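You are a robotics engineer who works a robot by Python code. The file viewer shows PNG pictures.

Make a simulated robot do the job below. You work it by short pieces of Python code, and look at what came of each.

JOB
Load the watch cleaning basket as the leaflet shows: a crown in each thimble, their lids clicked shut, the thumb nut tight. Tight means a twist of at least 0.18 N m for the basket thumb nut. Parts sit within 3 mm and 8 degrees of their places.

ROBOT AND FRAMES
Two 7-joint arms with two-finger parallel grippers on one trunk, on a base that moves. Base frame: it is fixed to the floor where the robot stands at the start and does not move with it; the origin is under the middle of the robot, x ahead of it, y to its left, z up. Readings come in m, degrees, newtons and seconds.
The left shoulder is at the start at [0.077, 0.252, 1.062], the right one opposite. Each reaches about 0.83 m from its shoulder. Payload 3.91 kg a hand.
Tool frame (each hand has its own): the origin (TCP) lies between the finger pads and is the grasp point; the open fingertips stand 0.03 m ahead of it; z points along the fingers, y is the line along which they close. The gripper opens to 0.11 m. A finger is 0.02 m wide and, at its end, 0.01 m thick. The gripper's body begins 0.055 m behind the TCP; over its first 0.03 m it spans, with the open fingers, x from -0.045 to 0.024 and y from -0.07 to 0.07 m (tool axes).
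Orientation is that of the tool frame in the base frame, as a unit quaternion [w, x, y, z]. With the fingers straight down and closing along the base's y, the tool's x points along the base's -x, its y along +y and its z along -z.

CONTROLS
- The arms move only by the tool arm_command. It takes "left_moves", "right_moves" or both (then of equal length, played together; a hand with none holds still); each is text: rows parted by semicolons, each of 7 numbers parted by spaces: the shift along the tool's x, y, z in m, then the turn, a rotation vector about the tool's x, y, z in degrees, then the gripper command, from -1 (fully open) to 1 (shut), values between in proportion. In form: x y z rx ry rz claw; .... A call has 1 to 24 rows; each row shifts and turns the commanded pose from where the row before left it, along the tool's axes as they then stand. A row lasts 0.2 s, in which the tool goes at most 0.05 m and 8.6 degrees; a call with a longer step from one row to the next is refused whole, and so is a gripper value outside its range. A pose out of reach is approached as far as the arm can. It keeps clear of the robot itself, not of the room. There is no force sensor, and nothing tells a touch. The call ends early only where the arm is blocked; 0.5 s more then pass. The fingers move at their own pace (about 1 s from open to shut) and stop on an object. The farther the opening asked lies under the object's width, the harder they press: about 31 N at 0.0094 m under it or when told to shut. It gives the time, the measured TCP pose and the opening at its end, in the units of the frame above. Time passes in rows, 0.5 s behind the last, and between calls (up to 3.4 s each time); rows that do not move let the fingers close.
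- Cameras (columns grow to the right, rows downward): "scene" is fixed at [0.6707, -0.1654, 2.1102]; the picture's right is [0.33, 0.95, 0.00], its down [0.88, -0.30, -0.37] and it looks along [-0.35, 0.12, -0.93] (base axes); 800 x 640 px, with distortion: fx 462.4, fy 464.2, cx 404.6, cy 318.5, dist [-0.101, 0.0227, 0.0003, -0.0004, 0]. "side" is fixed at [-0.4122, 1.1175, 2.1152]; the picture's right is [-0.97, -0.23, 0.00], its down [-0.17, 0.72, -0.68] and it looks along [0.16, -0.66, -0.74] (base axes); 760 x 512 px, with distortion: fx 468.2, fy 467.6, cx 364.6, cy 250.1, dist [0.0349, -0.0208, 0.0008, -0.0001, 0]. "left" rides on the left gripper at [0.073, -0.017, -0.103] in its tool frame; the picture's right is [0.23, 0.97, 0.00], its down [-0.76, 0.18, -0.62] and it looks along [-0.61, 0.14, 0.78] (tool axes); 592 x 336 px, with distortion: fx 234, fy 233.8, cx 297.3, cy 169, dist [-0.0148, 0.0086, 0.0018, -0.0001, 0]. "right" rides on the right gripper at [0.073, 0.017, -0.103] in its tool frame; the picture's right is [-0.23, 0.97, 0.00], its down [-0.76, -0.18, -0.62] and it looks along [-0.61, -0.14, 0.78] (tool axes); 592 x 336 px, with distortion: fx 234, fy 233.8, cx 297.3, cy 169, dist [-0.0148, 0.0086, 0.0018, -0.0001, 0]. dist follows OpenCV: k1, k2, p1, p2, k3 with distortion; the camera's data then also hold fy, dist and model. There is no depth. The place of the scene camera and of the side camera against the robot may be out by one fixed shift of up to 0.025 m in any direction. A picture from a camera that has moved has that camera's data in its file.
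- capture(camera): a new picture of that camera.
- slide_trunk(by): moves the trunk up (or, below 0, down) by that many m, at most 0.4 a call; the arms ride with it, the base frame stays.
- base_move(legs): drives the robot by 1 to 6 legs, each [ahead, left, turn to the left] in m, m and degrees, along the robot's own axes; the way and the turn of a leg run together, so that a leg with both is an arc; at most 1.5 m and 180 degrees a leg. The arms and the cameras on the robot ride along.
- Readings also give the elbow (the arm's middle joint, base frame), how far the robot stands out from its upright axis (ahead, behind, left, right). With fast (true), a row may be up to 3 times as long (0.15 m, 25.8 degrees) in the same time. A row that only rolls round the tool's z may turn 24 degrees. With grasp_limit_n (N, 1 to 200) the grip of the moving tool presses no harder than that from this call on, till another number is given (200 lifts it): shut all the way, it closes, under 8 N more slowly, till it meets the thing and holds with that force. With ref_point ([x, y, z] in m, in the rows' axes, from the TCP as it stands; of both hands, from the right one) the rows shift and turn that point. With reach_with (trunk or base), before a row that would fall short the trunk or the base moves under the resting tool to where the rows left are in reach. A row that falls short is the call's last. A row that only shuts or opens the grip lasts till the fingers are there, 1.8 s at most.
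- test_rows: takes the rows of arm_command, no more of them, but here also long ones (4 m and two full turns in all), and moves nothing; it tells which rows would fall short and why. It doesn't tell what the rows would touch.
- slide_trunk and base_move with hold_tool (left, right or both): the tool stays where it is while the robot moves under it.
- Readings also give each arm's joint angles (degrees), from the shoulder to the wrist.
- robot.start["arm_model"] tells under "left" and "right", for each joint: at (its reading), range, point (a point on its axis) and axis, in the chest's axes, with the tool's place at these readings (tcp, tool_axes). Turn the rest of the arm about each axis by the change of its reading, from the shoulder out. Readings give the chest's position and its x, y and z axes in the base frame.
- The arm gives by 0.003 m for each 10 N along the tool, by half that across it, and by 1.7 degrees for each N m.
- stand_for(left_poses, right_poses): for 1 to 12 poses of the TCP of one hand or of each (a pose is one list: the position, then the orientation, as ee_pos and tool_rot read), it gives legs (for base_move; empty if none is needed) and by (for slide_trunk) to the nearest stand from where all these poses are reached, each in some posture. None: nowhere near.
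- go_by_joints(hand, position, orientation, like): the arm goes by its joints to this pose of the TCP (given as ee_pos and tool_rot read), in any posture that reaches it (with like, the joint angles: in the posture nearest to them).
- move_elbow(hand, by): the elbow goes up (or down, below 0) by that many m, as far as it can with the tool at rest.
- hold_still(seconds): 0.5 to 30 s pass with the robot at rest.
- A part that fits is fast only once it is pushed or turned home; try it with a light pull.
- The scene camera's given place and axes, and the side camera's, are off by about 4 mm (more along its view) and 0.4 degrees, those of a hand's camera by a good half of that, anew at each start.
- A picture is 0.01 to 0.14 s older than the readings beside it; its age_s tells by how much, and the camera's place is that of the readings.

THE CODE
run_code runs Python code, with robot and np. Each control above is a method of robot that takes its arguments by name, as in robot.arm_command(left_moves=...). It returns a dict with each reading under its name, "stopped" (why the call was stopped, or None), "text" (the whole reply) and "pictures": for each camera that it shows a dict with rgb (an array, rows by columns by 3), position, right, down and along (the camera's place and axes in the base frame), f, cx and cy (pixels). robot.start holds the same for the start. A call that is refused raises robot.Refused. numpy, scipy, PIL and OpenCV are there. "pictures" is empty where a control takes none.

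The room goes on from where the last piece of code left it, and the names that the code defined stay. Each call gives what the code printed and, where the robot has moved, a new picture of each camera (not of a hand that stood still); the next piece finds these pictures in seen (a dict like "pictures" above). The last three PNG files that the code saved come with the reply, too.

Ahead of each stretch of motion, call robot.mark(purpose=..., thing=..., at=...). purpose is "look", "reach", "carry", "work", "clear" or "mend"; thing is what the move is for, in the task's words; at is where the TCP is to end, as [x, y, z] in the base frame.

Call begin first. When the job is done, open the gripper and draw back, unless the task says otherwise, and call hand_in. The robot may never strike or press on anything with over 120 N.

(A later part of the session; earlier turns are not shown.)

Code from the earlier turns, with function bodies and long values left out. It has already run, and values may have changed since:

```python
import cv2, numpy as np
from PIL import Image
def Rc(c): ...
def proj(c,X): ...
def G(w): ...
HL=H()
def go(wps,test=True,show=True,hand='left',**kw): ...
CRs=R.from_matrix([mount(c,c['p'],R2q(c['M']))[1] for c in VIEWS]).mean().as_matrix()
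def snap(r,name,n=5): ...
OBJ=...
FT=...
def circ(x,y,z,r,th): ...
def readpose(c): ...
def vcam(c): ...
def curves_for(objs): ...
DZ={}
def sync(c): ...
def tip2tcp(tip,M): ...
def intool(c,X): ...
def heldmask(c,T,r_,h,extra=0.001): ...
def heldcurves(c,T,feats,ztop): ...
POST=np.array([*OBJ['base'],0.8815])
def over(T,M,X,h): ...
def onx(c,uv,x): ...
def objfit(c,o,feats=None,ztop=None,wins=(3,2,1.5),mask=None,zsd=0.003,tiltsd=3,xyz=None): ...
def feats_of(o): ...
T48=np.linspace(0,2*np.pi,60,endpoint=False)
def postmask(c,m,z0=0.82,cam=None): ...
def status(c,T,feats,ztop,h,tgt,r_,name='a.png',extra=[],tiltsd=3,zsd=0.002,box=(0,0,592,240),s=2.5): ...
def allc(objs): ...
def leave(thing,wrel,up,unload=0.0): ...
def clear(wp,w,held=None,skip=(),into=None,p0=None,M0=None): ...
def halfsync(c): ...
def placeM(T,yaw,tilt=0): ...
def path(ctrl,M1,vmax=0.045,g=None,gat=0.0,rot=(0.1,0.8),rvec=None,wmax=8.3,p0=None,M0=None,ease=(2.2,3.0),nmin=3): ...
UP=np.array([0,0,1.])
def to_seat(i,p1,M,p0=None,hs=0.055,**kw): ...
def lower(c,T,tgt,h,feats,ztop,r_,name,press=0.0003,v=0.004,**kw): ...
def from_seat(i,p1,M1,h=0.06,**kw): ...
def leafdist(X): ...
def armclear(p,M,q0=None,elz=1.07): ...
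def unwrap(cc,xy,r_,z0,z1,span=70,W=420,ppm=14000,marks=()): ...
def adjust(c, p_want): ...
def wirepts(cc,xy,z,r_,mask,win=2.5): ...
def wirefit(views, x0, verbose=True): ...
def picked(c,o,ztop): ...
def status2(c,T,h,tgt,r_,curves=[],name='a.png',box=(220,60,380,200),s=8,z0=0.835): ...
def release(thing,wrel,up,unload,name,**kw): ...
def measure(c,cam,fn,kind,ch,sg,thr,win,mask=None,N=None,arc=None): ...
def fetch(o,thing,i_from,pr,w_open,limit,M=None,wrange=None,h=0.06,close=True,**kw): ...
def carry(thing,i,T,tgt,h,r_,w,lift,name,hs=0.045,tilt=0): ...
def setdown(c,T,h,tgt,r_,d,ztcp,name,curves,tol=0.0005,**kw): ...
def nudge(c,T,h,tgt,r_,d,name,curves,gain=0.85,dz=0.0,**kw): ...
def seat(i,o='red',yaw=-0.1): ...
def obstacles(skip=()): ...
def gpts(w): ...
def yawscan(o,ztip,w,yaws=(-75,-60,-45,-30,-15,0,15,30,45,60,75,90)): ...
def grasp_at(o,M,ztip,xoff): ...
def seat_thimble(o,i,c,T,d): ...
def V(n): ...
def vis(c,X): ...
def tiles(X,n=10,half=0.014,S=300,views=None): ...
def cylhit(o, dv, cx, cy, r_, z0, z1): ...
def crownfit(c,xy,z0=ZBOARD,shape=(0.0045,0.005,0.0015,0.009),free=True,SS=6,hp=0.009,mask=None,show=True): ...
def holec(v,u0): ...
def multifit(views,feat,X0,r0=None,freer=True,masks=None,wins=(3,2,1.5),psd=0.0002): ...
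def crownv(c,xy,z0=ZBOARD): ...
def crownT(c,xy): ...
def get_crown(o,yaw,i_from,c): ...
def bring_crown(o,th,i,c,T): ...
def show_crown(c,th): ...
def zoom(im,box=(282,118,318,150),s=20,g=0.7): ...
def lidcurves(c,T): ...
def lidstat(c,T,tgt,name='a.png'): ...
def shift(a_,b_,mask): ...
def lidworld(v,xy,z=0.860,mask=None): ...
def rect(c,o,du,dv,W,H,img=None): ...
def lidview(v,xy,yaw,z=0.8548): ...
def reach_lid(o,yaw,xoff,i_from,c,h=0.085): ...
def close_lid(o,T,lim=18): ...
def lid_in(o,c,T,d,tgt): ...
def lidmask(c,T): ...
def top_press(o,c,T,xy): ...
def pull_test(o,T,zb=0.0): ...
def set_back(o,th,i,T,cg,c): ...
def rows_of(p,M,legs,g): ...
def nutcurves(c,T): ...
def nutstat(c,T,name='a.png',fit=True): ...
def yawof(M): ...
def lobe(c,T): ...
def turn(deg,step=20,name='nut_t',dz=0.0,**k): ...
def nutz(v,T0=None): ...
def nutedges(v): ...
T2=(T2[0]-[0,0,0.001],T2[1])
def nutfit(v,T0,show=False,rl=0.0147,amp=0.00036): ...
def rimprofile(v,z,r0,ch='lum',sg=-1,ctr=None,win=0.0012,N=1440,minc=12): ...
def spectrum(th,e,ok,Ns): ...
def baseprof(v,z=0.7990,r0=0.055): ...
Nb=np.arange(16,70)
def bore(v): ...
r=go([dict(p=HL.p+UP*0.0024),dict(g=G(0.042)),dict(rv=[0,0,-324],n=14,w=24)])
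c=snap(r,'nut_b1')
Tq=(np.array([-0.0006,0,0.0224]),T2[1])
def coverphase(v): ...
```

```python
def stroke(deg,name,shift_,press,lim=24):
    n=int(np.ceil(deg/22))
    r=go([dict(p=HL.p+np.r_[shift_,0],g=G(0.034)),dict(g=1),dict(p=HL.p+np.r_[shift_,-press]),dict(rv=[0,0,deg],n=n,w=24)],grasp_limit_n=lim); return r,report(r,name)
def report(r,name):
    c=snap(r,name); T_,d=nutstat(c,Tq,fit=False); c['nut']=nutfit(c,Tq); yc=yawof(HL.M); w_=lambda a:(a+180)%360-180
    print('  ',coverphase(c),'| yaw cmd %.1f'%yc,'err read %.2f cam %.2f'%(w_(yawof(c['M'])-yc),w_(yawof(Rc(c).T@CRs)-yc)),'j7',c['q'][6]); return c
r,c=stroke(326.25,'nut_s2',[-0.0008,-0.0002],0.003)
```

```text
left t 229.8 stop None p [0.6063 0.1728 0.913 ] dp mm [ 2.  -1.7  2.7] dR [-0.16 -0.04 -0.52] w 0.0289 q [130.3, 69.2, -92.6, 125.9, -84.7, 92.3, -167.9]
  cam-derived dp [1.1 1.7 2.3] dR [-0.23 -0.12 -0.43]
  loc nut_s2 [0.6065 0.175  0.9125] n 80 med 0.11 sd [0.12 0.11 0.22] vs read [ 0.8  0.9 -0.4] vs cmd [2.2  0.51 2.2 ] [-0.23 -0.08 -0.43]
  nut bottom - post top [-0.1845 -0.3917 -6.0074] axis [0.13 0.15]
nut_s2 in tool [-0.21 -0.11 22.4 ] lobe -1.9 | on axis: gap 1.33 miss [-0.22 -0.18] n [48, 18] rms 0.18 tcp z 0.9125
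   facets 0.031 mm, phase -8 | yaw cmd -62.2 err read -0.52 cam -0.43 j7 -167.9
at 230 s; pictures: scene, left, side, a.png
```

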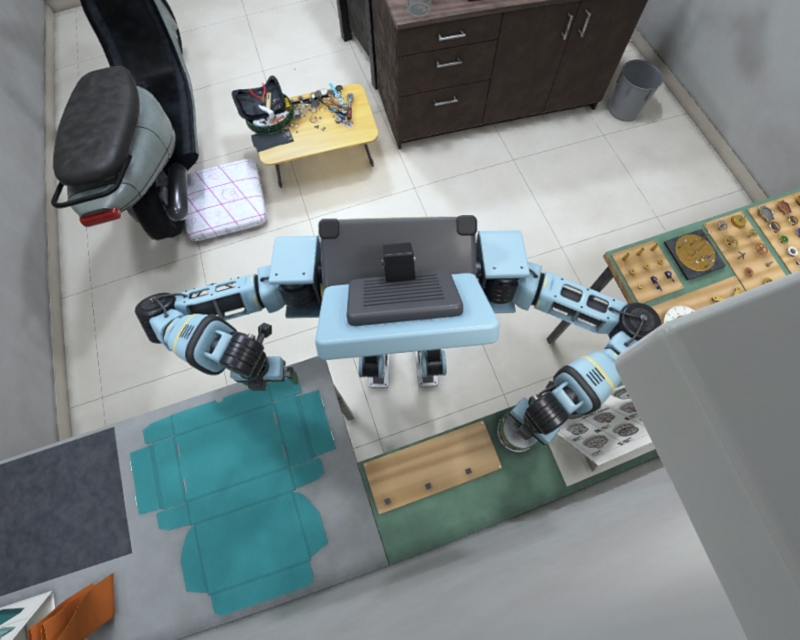

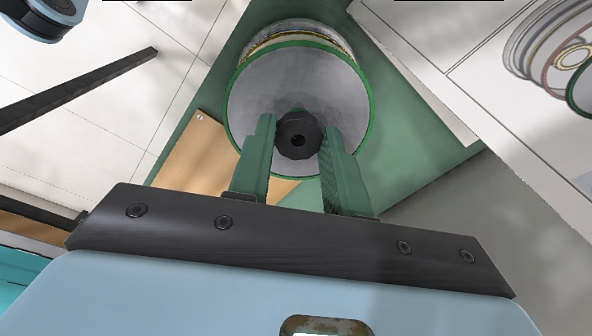

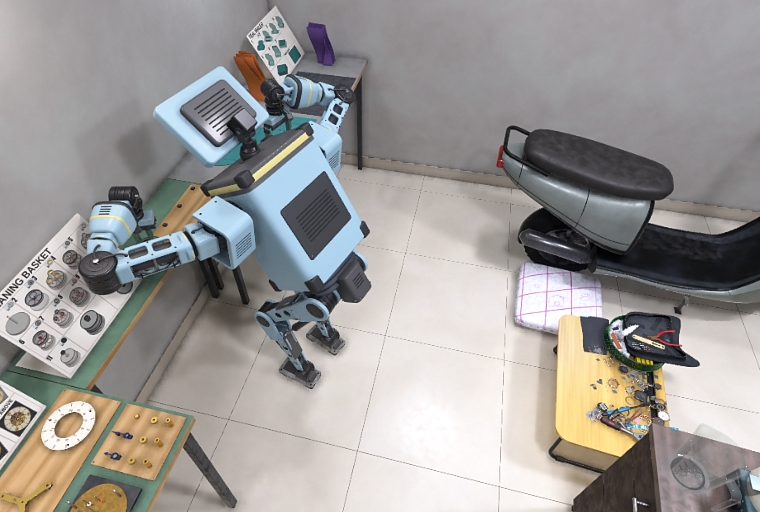

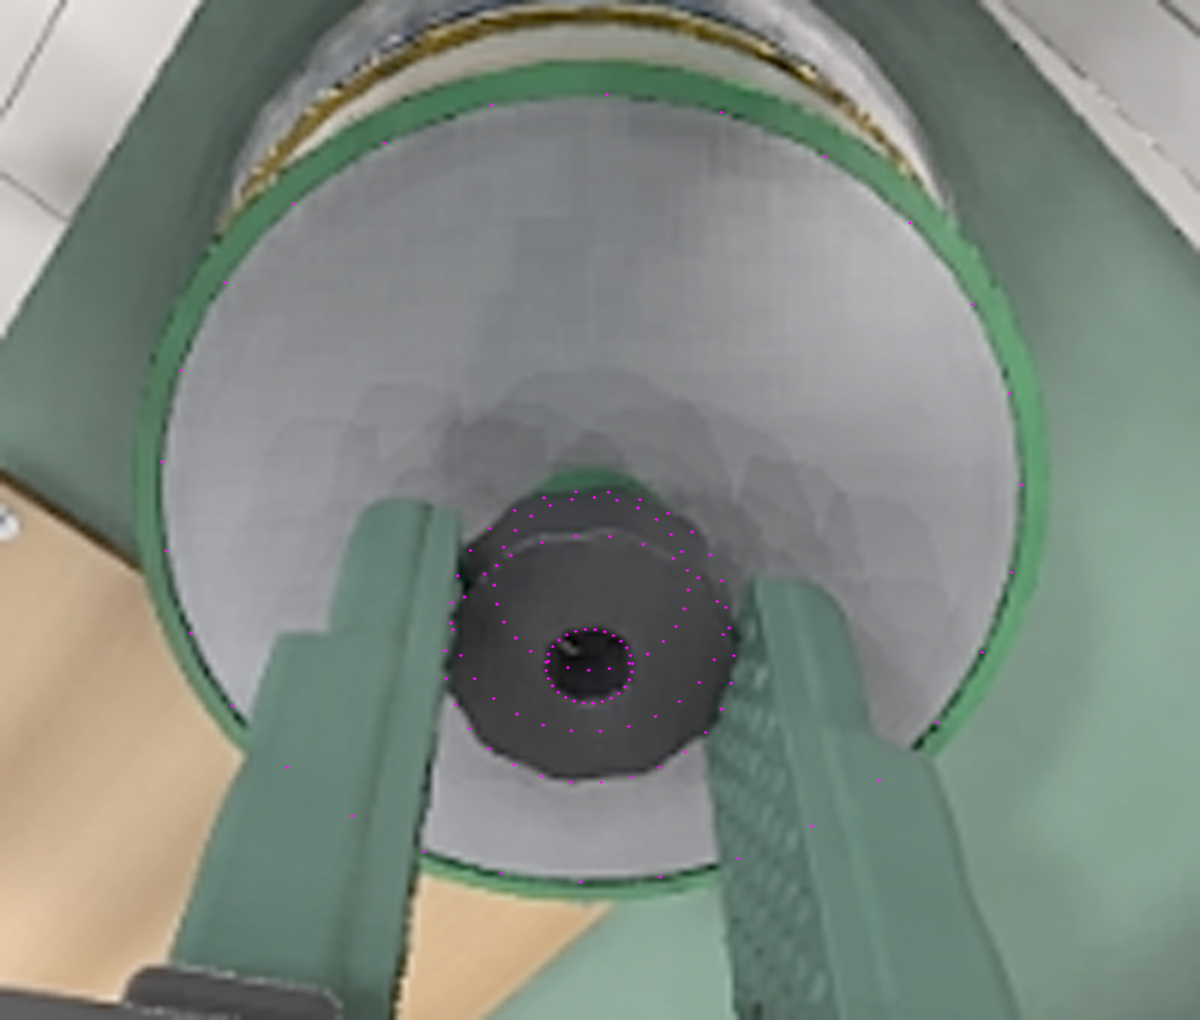

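```python
def windback(deg,name,unload):
    r=go([dict(p=HL.p+UP*unload),dict(g=G(0.040)),dict(rv=[0,0,-deg],n=int(np.ceil(deg/23.5)),w=24)]); return r,report(r,name)
r,c=windback(324,'nut_b2',0.002)
```

```text
left t 233.6 stop None p [0.6067 0.1741 0.9108] dp mm [ 2.4 -0.4 -1.5] dR [-0.09 -0.07 -0.26] w 0.0402 q [134.4, 69.0, -97.9, 125.8, -84.1, 90.3, 156.0]
  cam-derived dp [ 1.4  1.  -0.9] dR [-0.16 -0.11 -0.18]
  loc nut_b2 [0.6068 0.175  0.9119] n 65 med 0.10 sd [0.13 0.11 0.22] vs read [0.6 0.3 0.7] vs cmd [ 2.45  0.47 -0.44] [-0.16 -0.1  -0.22]
  nut bottom - post top [-0.2569 -0.4248 -6.6447] axis [ 0.03 -0.03]
nut_b2 in tool [-0.69 -0.15 22.4 ] lobe -1.7 | on axis: gap 1.78 miss [-0.46 -0.04] n [48, 11] rms 0.30 tcp z 0.9119
   facets 0.028 mm, phase 28 | yaw cmd -98.2 err read -0.26 cam -0.18 j7 156.0
at 234 s; pictures: scene, left, side, a.png
```

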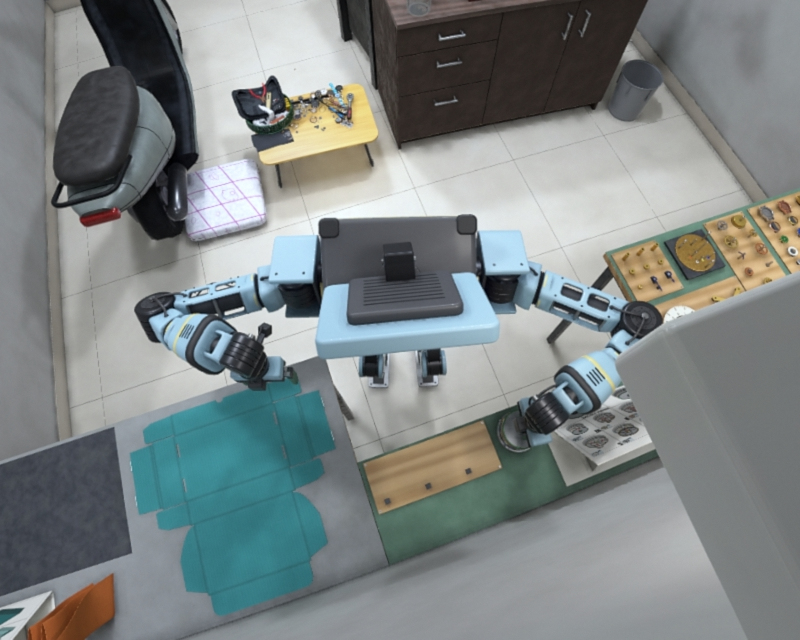

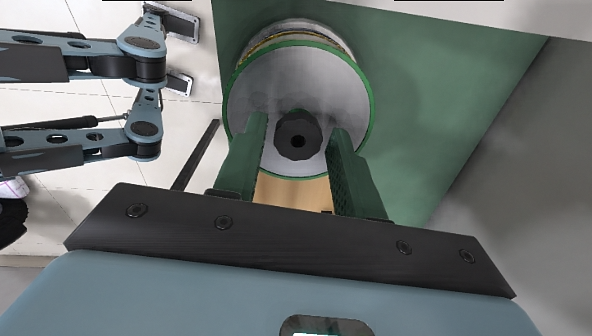

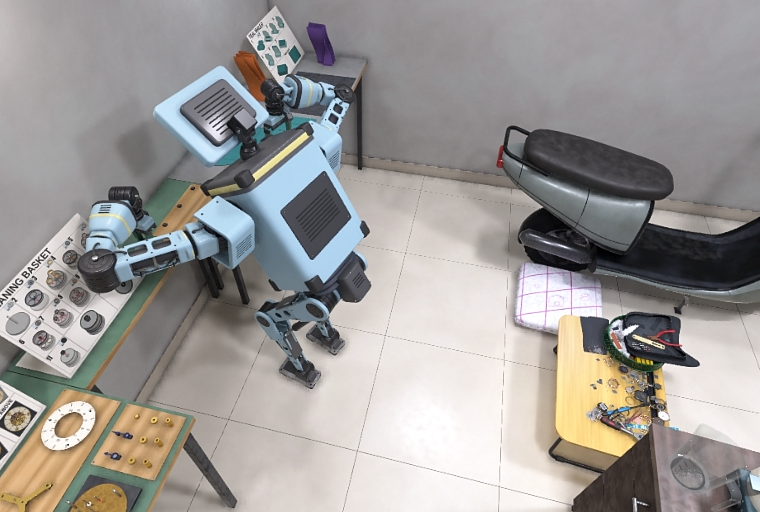

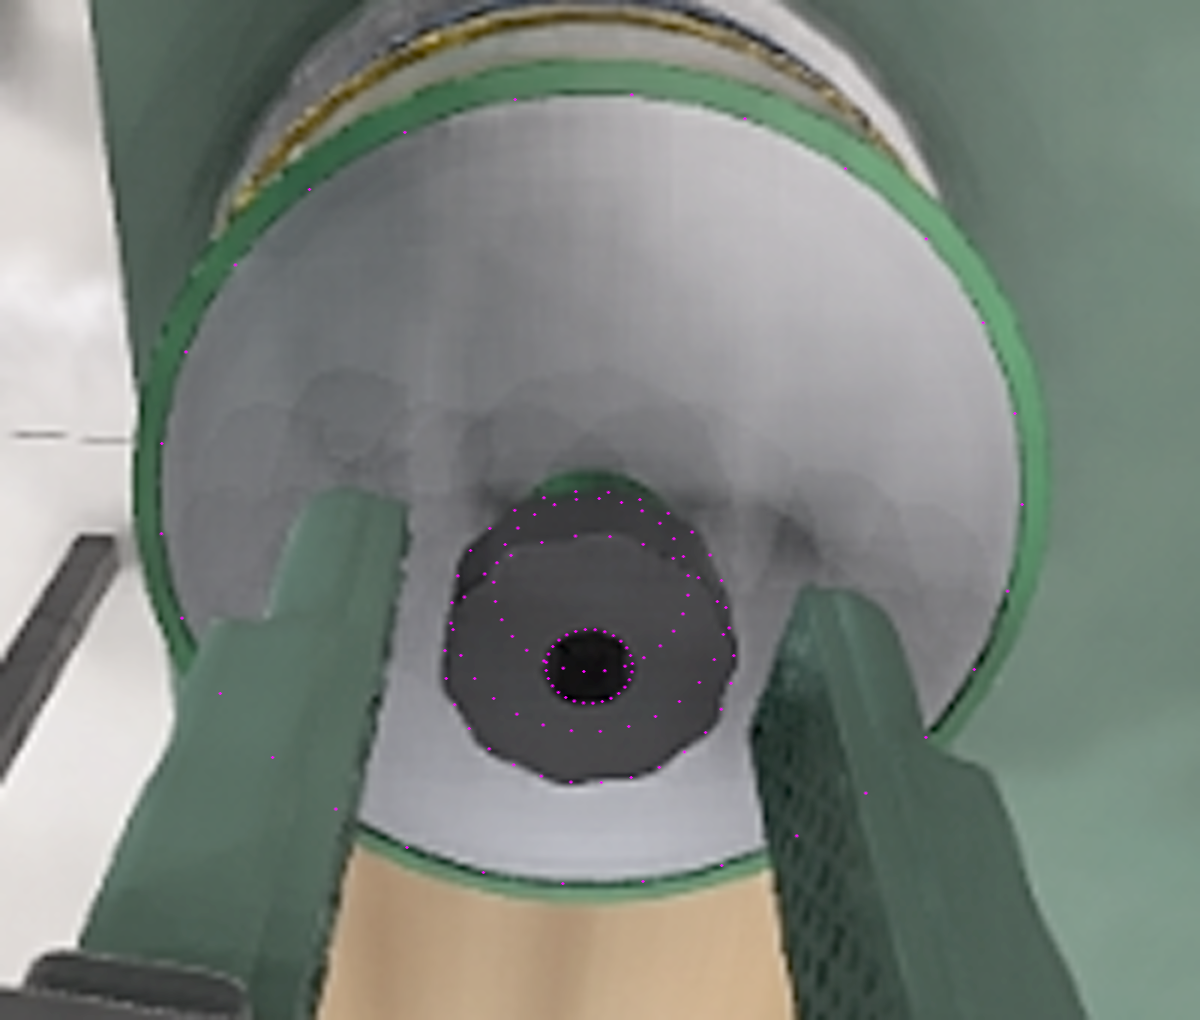

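```python
r,c=stroke(318.75,'nut_s3',[0.0,0.0],0.0033)
```

```text
left t 237.9 stop None p [0.6049 0.1736 0.9102] dp mm [ 0.6 -0.9  1.2] dR [ 0.05 -0.16 -0.23] w 0.0287 q [129.2, 69.1, -92.0, 125.9, -85.1, 92.4, -162.5]
  cam-derived dp [ 0.9 -0.1  1.4] dR [ 0.13 -0.16 -0.3 ]
  loc nut_s3 [0.6064 0.1749 0.9107] n 81 med 0.10 sd [0.12 0.11 0.21] vs read [1.3 0.9 0.4] vs cmd [2.06 0.39 1.71] [ 0.06 -0.18 -0.24]
  nut bottom - post top [-0.2117 -0.3071 -7.7979] axis [ 0.04 -0.12]
nut_s3 in tool [-0.6  -0.05 22.4 ] lobe -1.8 | on axis: gap 0.06 miss [-0.24 -0.25] n [48, 19] rms 0.14 tcp z 0.9107
   facets 0.041 mm, phase 12 | yaw cmd -57.0 err read -0.23 cam -0.30 j7 -162.5
at 238 s; pictures: scene, left, side, a.png
```

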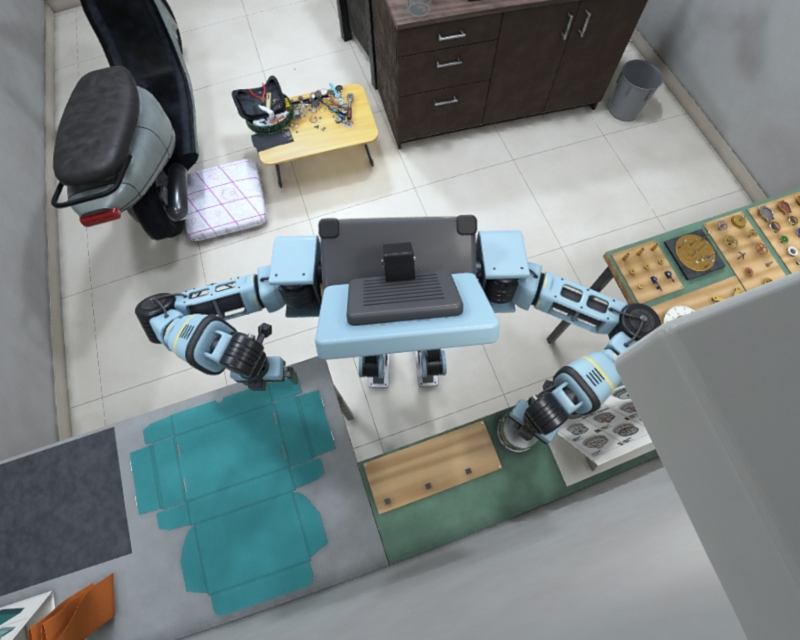

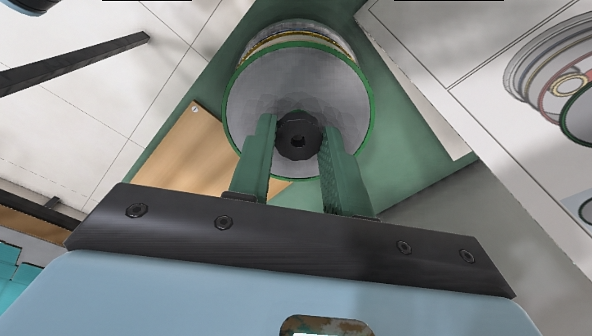

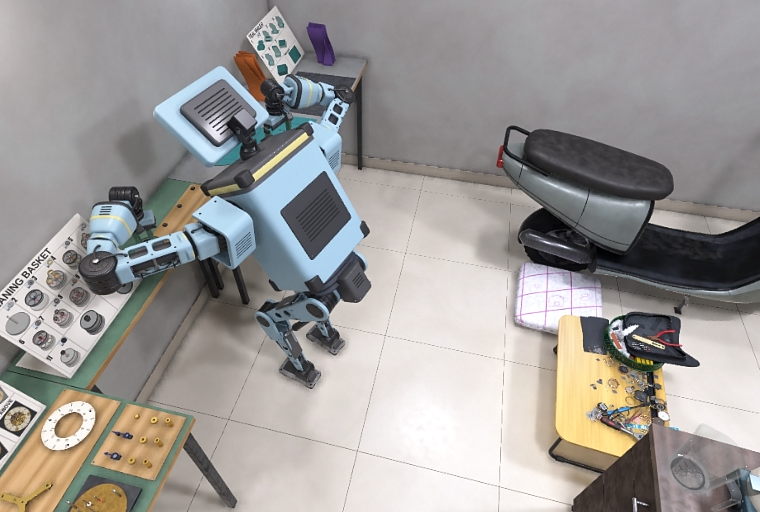

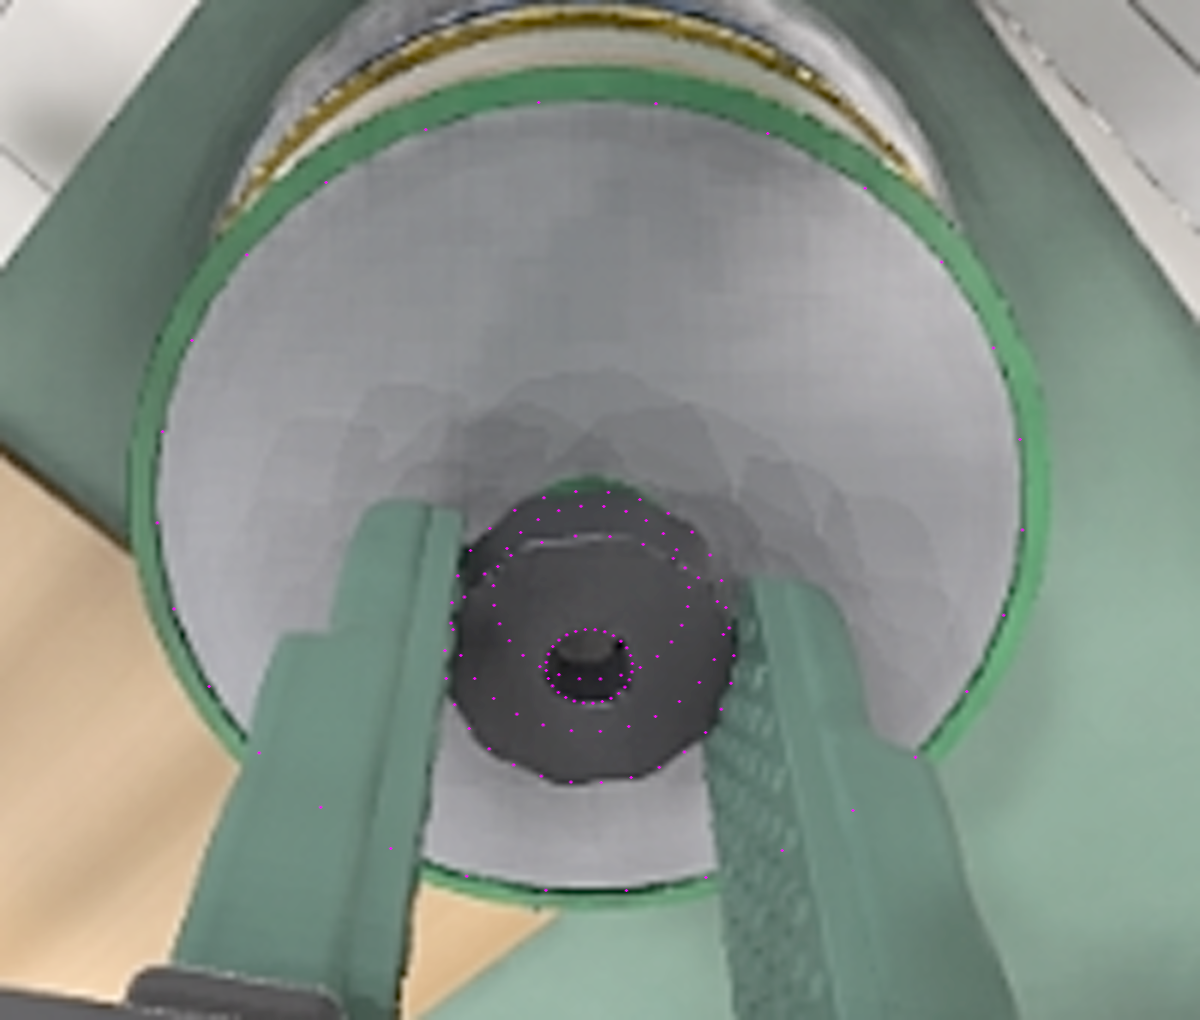

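```python
r,c=windback(324,'nut_b3',0.0022)
```

```text
left t 241.8 stop None p [0.6039 0.1741 0.9106] dp mm [-0.4 -0.4 -0.6] dR [-0.08  0.08 -0.24] w 0.0395 q [137.3, 68.9, -100.7, 125.9, -83.3, 89.6, 161.1]
  cam-derived dp [1.7 1.  1.2] dR [-0.16  0.07 -0.3 ]
  loc nut_b3 [0.6062 0.1752 0.9117] n 64 med 0.11 sd [0.13 0.11 0.22] vs read [1.5 0.6 0.2] vs cmd [1.92 0.73 0.53] [-0.14  0.03 -0.27]
  nut bottom - post top [-0.829  -0.1582 -6.7705] axis [ 0.17 -0.04]
nut_b3 in tool [-0.27  0.36 22.4 ] lobe -1.1 | on axis: gap 0.56 miss [-0.36 -0.07] n [48, 12] rms 0.21 tcp z 0.9117
   facets 0.032 mm, phase -20 | yaw cmd -93.0 err read -0.24 cam -0.30 j7 161.1
at 242 s; pictures: scene, left, side, a.png
```

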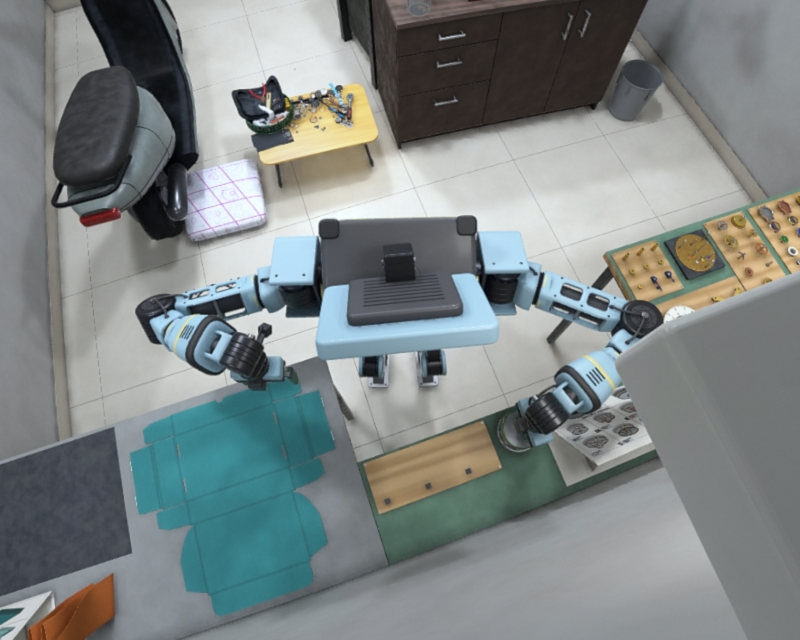

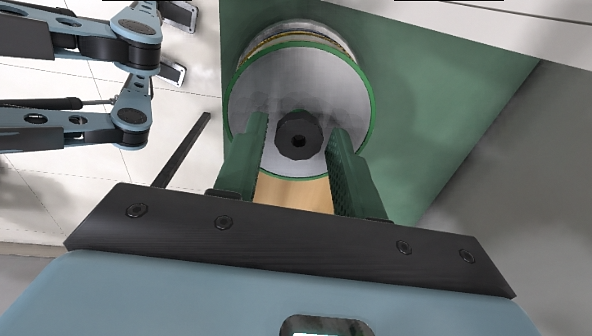

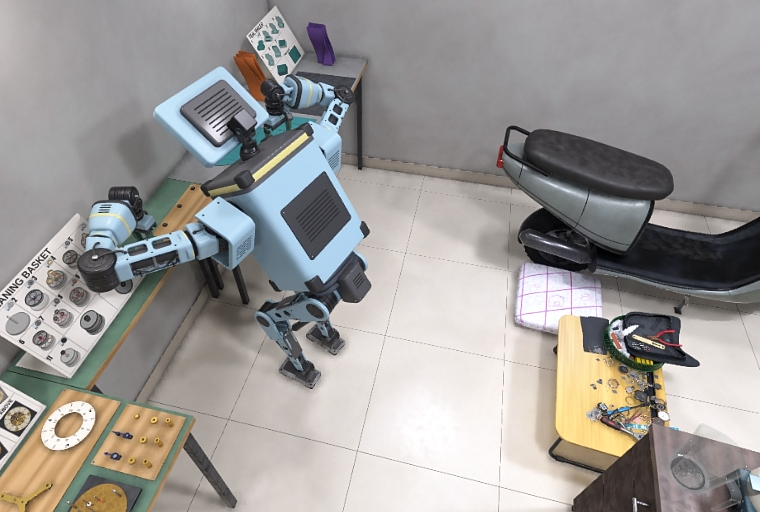

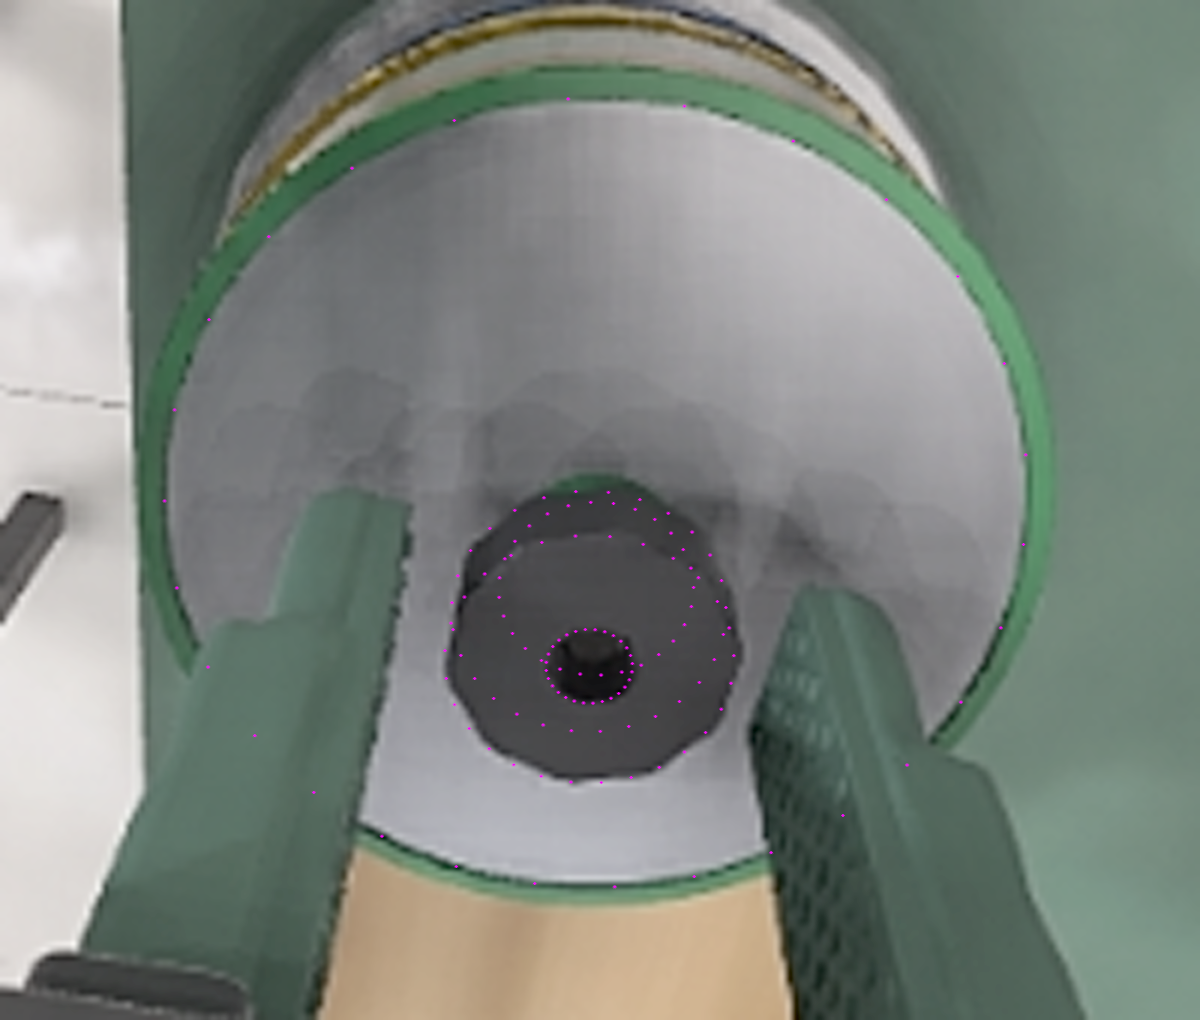

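```python
def coverph(v):
    out=[spectrum(*rimprofile(v,FT['grim'][0]+DZ['green'],FT['grim'][1],ch,-1,minc=8),[48])[0] for ch in('R','lum')]; return np.degrees(np.angle(np.mean(out)))
def yawerr(c):
    w_=lambda a:(a+180)%360-180; yc=yawof(c['cmd'][1]); return 0.5*(w_(yawof(c['M'])-yc)+w_(yawof(Rc(c).T@CRs)-yc))
def firm(c): return abs(np.degrees(c['nut'][3])+1.6)>3 or yawerr(c)>0.3 or abs(coverph(c))>70
tot=71.25
r,c=stroke(tot,'nut_f0',[0.0002,0.0],0.0038)
k=0
while not firm(c) and tot<300:
    k+=1; tot+=26.25; r=go([dict(rv=[0,0,26.25],n=2,w=24)]); c=report(r,'nut_f%d'%k)
print('turned',tot)
```

```text
left t 244.1 stop None p [0.6047 0.1734 0.9112] dp mm [ 0.2 -1.1  3.8] dR [-0.13  0.1  -0.35] w 0.0272 q [135.6, 69.0, -98.5, 125.8, -83.6, 90.5, 89.7]
  cam-derived dp [1.3 0.2 3.9] dR [-0.09  0.15 -0.36]
  loc nut_f0 [0.607  0.1747 0.9111] n 72 med 0.11 sd [0.11 0.12 0.21] vs read [ 1.9  0.6 -0.3] vs cmd [2.45 0.25 3.66] [-0.11  0.08 -0.33]
  nut bottom - post top [-0.5976 -0.181  -7.4475] axis [-0.05 -0.08]
nut_f0 in tool [-0.48 -0.05 22.4 ] lobe 4.6 | on axis: gap 1.18 miss [-0.13  0.24] n [46, 0] rms 0.18 tcp z 0.9111
   facets 0.036 mm, phase 26 | yaw cmd -164.2 err read -0.35 cam -0.37 j7 89.7
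turned 71.25
at 244 s; pictures: scene, left, side, a.png
```

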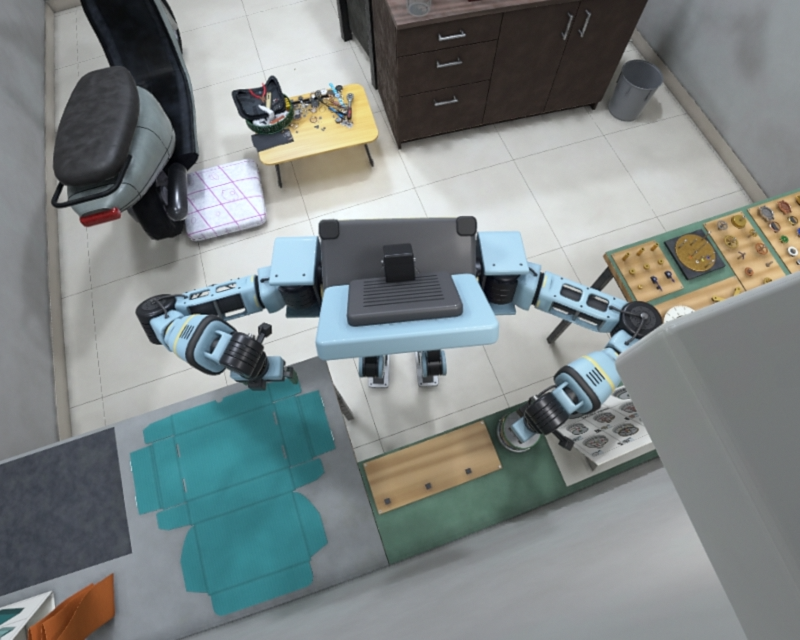

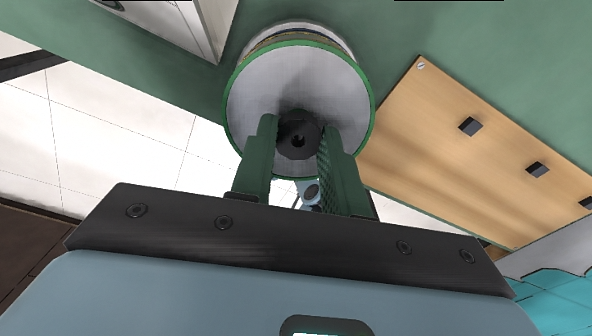

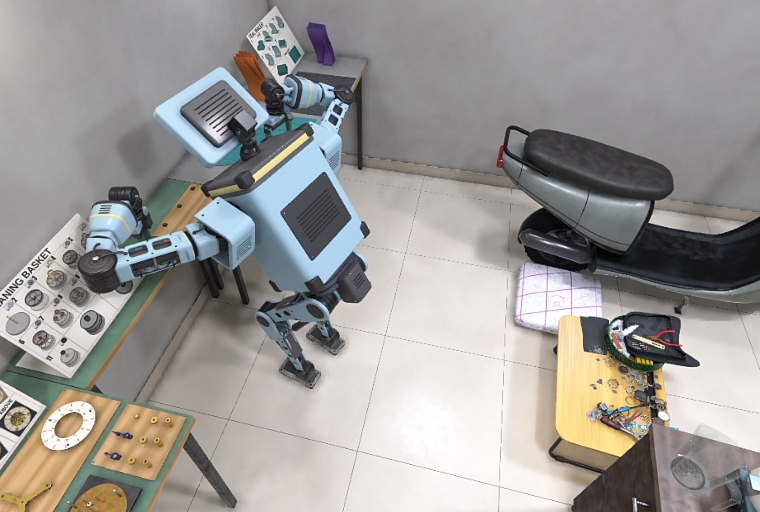

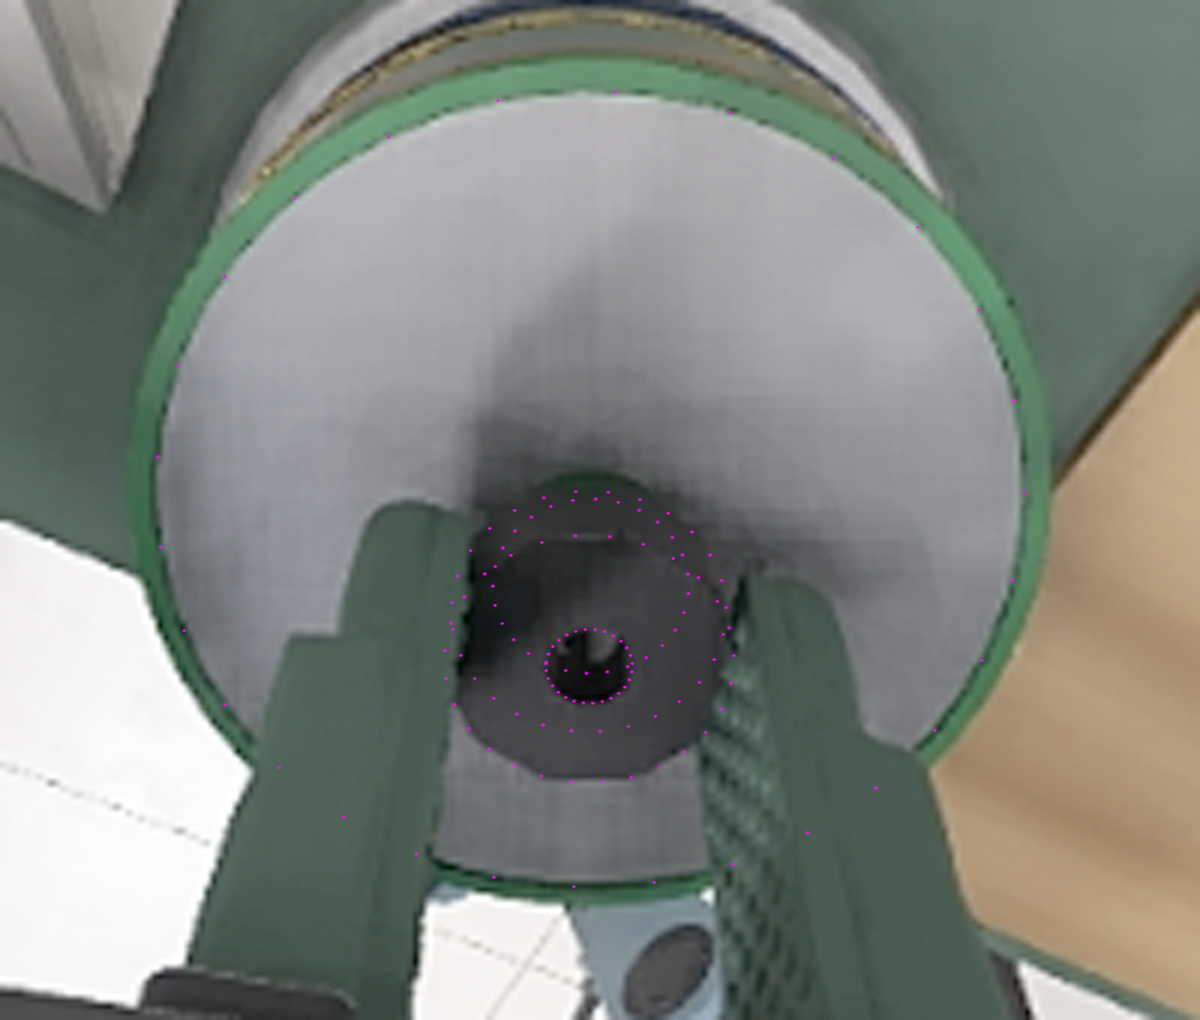

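```python
ref=np.degrees(c['nut'][3]); wref=c['w']
def firm(c): return abs(np.degrees(c['nut'][3])-ref)>3 or yawerr(c)>0.2 or abs(coverph(c))>70 or abs(c['w']-wref)>0.0009
while not firm(c) and tot<300:
    k+=1; tot+=26.25; r=go([dict(rv=[0,0,26.25],n=2,w=24)]); c=report(r,'nut_f%d'%k)
print('turned',tot)
```

```text
left t 244.8 stop None p [0.6046 0.1735 0.9111] dp mm [ 0.1 -1.   3.7] dR [ 0.01  0.11 -0.17] w 0.0272 q [134.1, 69.0, -97.6, 125.8, -84.1, 90.5, 63.8]
  cam-derived dp [ 0.4 -0.4  3.3] dR [ 0.    0.08 -0.08]
  loc nut_f1 [0.6069 0.1745 0.9108] n 69 med 0.10 sd [0.11 0.12 0.22] vs read [ 2.3  0.6 -0.2] vs cmd [2.39 0.02 3.4 ] [-0.    0.07 -0.11]
  nut bottom - post top [-0.6467 -0.0864 -7.7023] axis [-0.12 -0.12]
nut_f1 in tool [-0.52 -0.14 22.4 ] lobe 2.5 | on axis: gap 1.15 miss [-0.01  0.17] n [44, 4] rms 0.24 tcp z 0.9108
   facets 0.039 mm, phase -42 | yaw cmd 169.5 err read -0.17 cam -0.08 j7 63.8
left t 245.5 stop None p [0.6047 0.1736 0.911 ] dp mm [ 0.2 -0.9  3.6] dR [-0.18  0.18 -0.08] w 0.0272 q [133.7, 69.0, -97.4, 125.7, -84.2, 90.4, 37.4]
  cam-derived dp [ 1.3 -0.2  3.9] dR [-0.08  0.19 -0.17]
  loc nut_f2 [0.6069 0.1745 0.9108] n 68 med 0.10 sd [0.11 0.12 0.23] vs read [ 1.8  0.6 -0.5] vs cmd [2.36 0.03 3.36] [-0.1   0.17 -0.12]
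  nut bottom - post top [-0.6289  0.0879 -7.7457] axis [-0.06  0.08]
nut_f2 in tool [-0.53 -0.07 22.4 ] lobe 3.7 | on axis: gap 1.15 miss [0.   0.01] n [44, 0] rms 0.11 tcp z 0.9108
   facets 0.048 mm, phase 44 | yaw cmd 143.2 err read -0.08 cam -0.17 j7 37.4
left t 246.3 stop None p [0.6048 0.1736 0.9109] dp mm [ 0.3 -0.9  3.5] dR [-0.04  0.16 -0.5 ] w 0.0272 q [132.0, 69.0, -95.4, 125.6, -84.5, 91.2, 11.0]
  cam-derived dp [ 0.8 -0.4  2.8] dR [ 0.    0.27 -0.44]
  loc nut_f3 [0.6067 0.1744 0.9106] n 65 med 0.09 sd [0.12 0.11 0.21] vs read [ 1.6  0.4 -0.1] vs cmd [ 2.22 -0.05  3.17] [ 0.    0.18 -0.47]
  nut bottom - post top [-0.5693  0.2248 -7.9327] axis [-0.04  0.08]
nut_f3 in tool [-0.5  -0.02 22.4 ] lobe 4.3 | on axis: gap 0.90 miss [-0.16 -0.14] n [46, 3] rms 0.20 tcp z 0.9106
   facets 0.034 mm, phase -4 | yaw cmd 117.0 err read -0.50 cam -0.44 j7 11.0
left t 247.0 stop None p [0.6049 0.1735 0.9109] dp mm [ 0.4 -1.   3.5] dR [ 0.16  0.16 -0.18] w 0.0272 q [133.4, 68.9, -96.6, 125.7, -84.2, 91.1, -15.0]
  cam-derived dp [0.3 0.5 4.3] dR [ 0.09  0.13 -0.18]
  loc nut_f4 [0.6066 0.1744 0.9106] n 64 med 0.10 sd [0.13 0.11 0.21] vs read [ 1.8 -0.  -0.8] vs cmd [ 2.09 -0.14  3.19] [ 0.12  0.11 -0.18]
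  nut bottom - post top [-0.4037  0.2571 -7.9124] axis [-0.04  0.04]
nut_f4 in tool [-0.41 -0.07 22.4 ] lobe 2.9 | on axis: gap 0.46 miss [-0.28 -0.07] n [45, 9] rms 0.24 tcp z 0.9106
   facets 0.036 mm, phase 2 | yaw cmd 90.7 err read -0.18 cam -0.18 j7 -15.0
left t 247.7 stop None p [0.6049 0.1735 0.9108] dp mm [ 0.4 -1.   3.4] dR [ 0.25  0.03 -0.08] w 0.0272 q [132.0, 68.9, -95.5, 125.7, -84.7, 91.3, -41.0]
  cam-derived dp [ 1.2 -0.4  2.6] dR [ 0.26  0.08 -0.15]
  loc nut_f5 [0.6065 0.1744 0.9103] n 65 med 0.09 sd [0.12 0.11 0.22] vs read [ 1.2  0.4 -0.2] vs cmd [ 1.98 -0.11  2.95] [ 0.27  0.03 -0.1 ]
  nut bottom - post top [-0.217   0.3051 -8.1529] axis [-0.04 -0.05]
nut_f5 in tool [-0.39  0.03 22.4 ] lobe 3.6 | on axis: gap 0.01 miss [-0.4   0.09] n [47, 11] rms 0.18 tcp z 0.9103
   facets 0.040 mm, phase 13 | yaw cmd 64.5 err read -0.08 cam -0.15 j7 -41.0
left t 248.5 stop None p [0.6049 0.1734 0.9107] dp mm [ 0.4 -1.1  3.3] dR [ 0.15 -0.07 -0.33] w 0.0272 q [133.4, 69.0, -96.5, 125.8, -84.5, 91.1, -67.3]
  cam-derived dp [-0.  -0.3  2.5] dR [ 0.14 -0.15 -0.21]
  loc nut_f6 [0.6063 0.1745 0.9104] n 73 med 0.09 sd [0.12 0.11 0.22] vs read [ 1.4  0.7 -0.1] vs cmd [1.82 0.04 2.97] [ 0.14 -0.16 -0.3 ]
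  nut bottom - post top [-0.0698  0.1943 -8.1319] axis [-0.12  0.09]
nut_f6 in tool [-0.29 -0.03 22.4 ] lobe 3.5 | on axis: gap -0.41 miss [-0.28  0.22] n [48, 16] rms 0.26 tcp z 0.9104
   facets 0.026 mm, phase 0 | yaw cmd 38.2 err read -0.33 cam -0.21 j7 -67.3
left t 249.3 stop None p [0.605  0.1727 0.9103] dp mm [ 0.5 -1.8  2.9] dR [ 0.01 -0.11 -0.18] w 0.0272 q [131.6, 69.0, -94.5, 125.9, -84.7, 91.6, -93.5]
  cam-derived dp [ 0.6 -0.3  3. ] dR [ 0.13 -0.1  -0.12]
  loc nut_f7 [0.6064 0.1747 0.9103] n 75 med 0.10 sd [0.1  0.12 0.21] vs read [ 1.1  1.2 -0.2] vs cmd [1.83 0.18 2.86] [ 0.06 -0.15 -0.19]
  nut bottom - post top [ 0.021   0.0453 -8.2418] axis [-0.02  0.13]
nut_f7 in tool [-0.28 -0.04 22.4 ] lobe 3.1 | on axis: gap -0.71 miss [-0.1   0.21] n [48, 19] rms 0.22 tcp z 0.9103
   facets 0.037 mm, phase 13 | yaw cmd 12.0 err read -0.18 cam -0.12 j7 -93.5
left t 250.0 stop None p [0.6051 0.1726 0.9102] dp mm [ 0.6 -1.9  2.8] dR [ 0. -0. -0.] w 0.0272 q [131.8, 69.0, -94.3, 125.8, -84.4, 91.9, -119.6]
  cam-derived dp [-0.1 -0.2  3.1] dR [ 0.07 -0.01 -0.02]
  loc nut_f8 [0.6065 0.1748 0.91  ] n 72 med 0.11 sd [0.1  0.12 0.22] vs read [ 1.7  1.3 -0.3] vs cmd [1.94 0.26 2.65] [ 0.04 -0.04 -0.04]
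  nut bottom - post top [ 0.0402 -0.1283 -8.4578] axis [0.16 0.07]
nut_f8 in tool [-0.3  -0.04 22.4 ] lobe 3.0 | on axis: gap -0.94 miss [0.   0.06] n [48, 19] rms 0.22 tcp z 0.9100
   facets 0.043 mm, phase 24 | yaw cmd -14.3 err read -0.00 cam -0.02 j7 -119.6
left t 250.9 stop None p [0.605  0.1726 0.9101] dp mm [ 0.5 -1.9  2.7] dR [ 0.   -0.   -0.46] w 0.0272 q [130.7, 69.1, -93.6, 125.8, -84.9, 91.8, -146.2]
  cam-derived dp [0.5 0.5 3.7] dR [-0.06 -0.07 -0.3 ]
  loc nut_f9 [0.6065 0.1749 0.91  ] n 71 med 0.10 sd [0.11 0.12 0.22] vs read [ 1.6  1.3 -0.6] vs cmd [1.97 0.37 2.62] [-0.02 -0.07 -0.37]
  nut bottom - post top [-0.0453 -0.2792 -8.4864] axis [0.16 0.03]
nut_f9 in tool [-0.31 -0.04 22.4 ] lobe 3.0 | on axis: gap -0.99 miss [-0.05 -0.09] n [48, 19] rms 0.21 tcp z 0.9100
   facets 0.041 mm, phase -11 | yaw cmd -40.5 err read -0.46 cam -0.30 j7 -146.2
turned 307.5
at 251 s; pictures: scene, left, side, a.png
```

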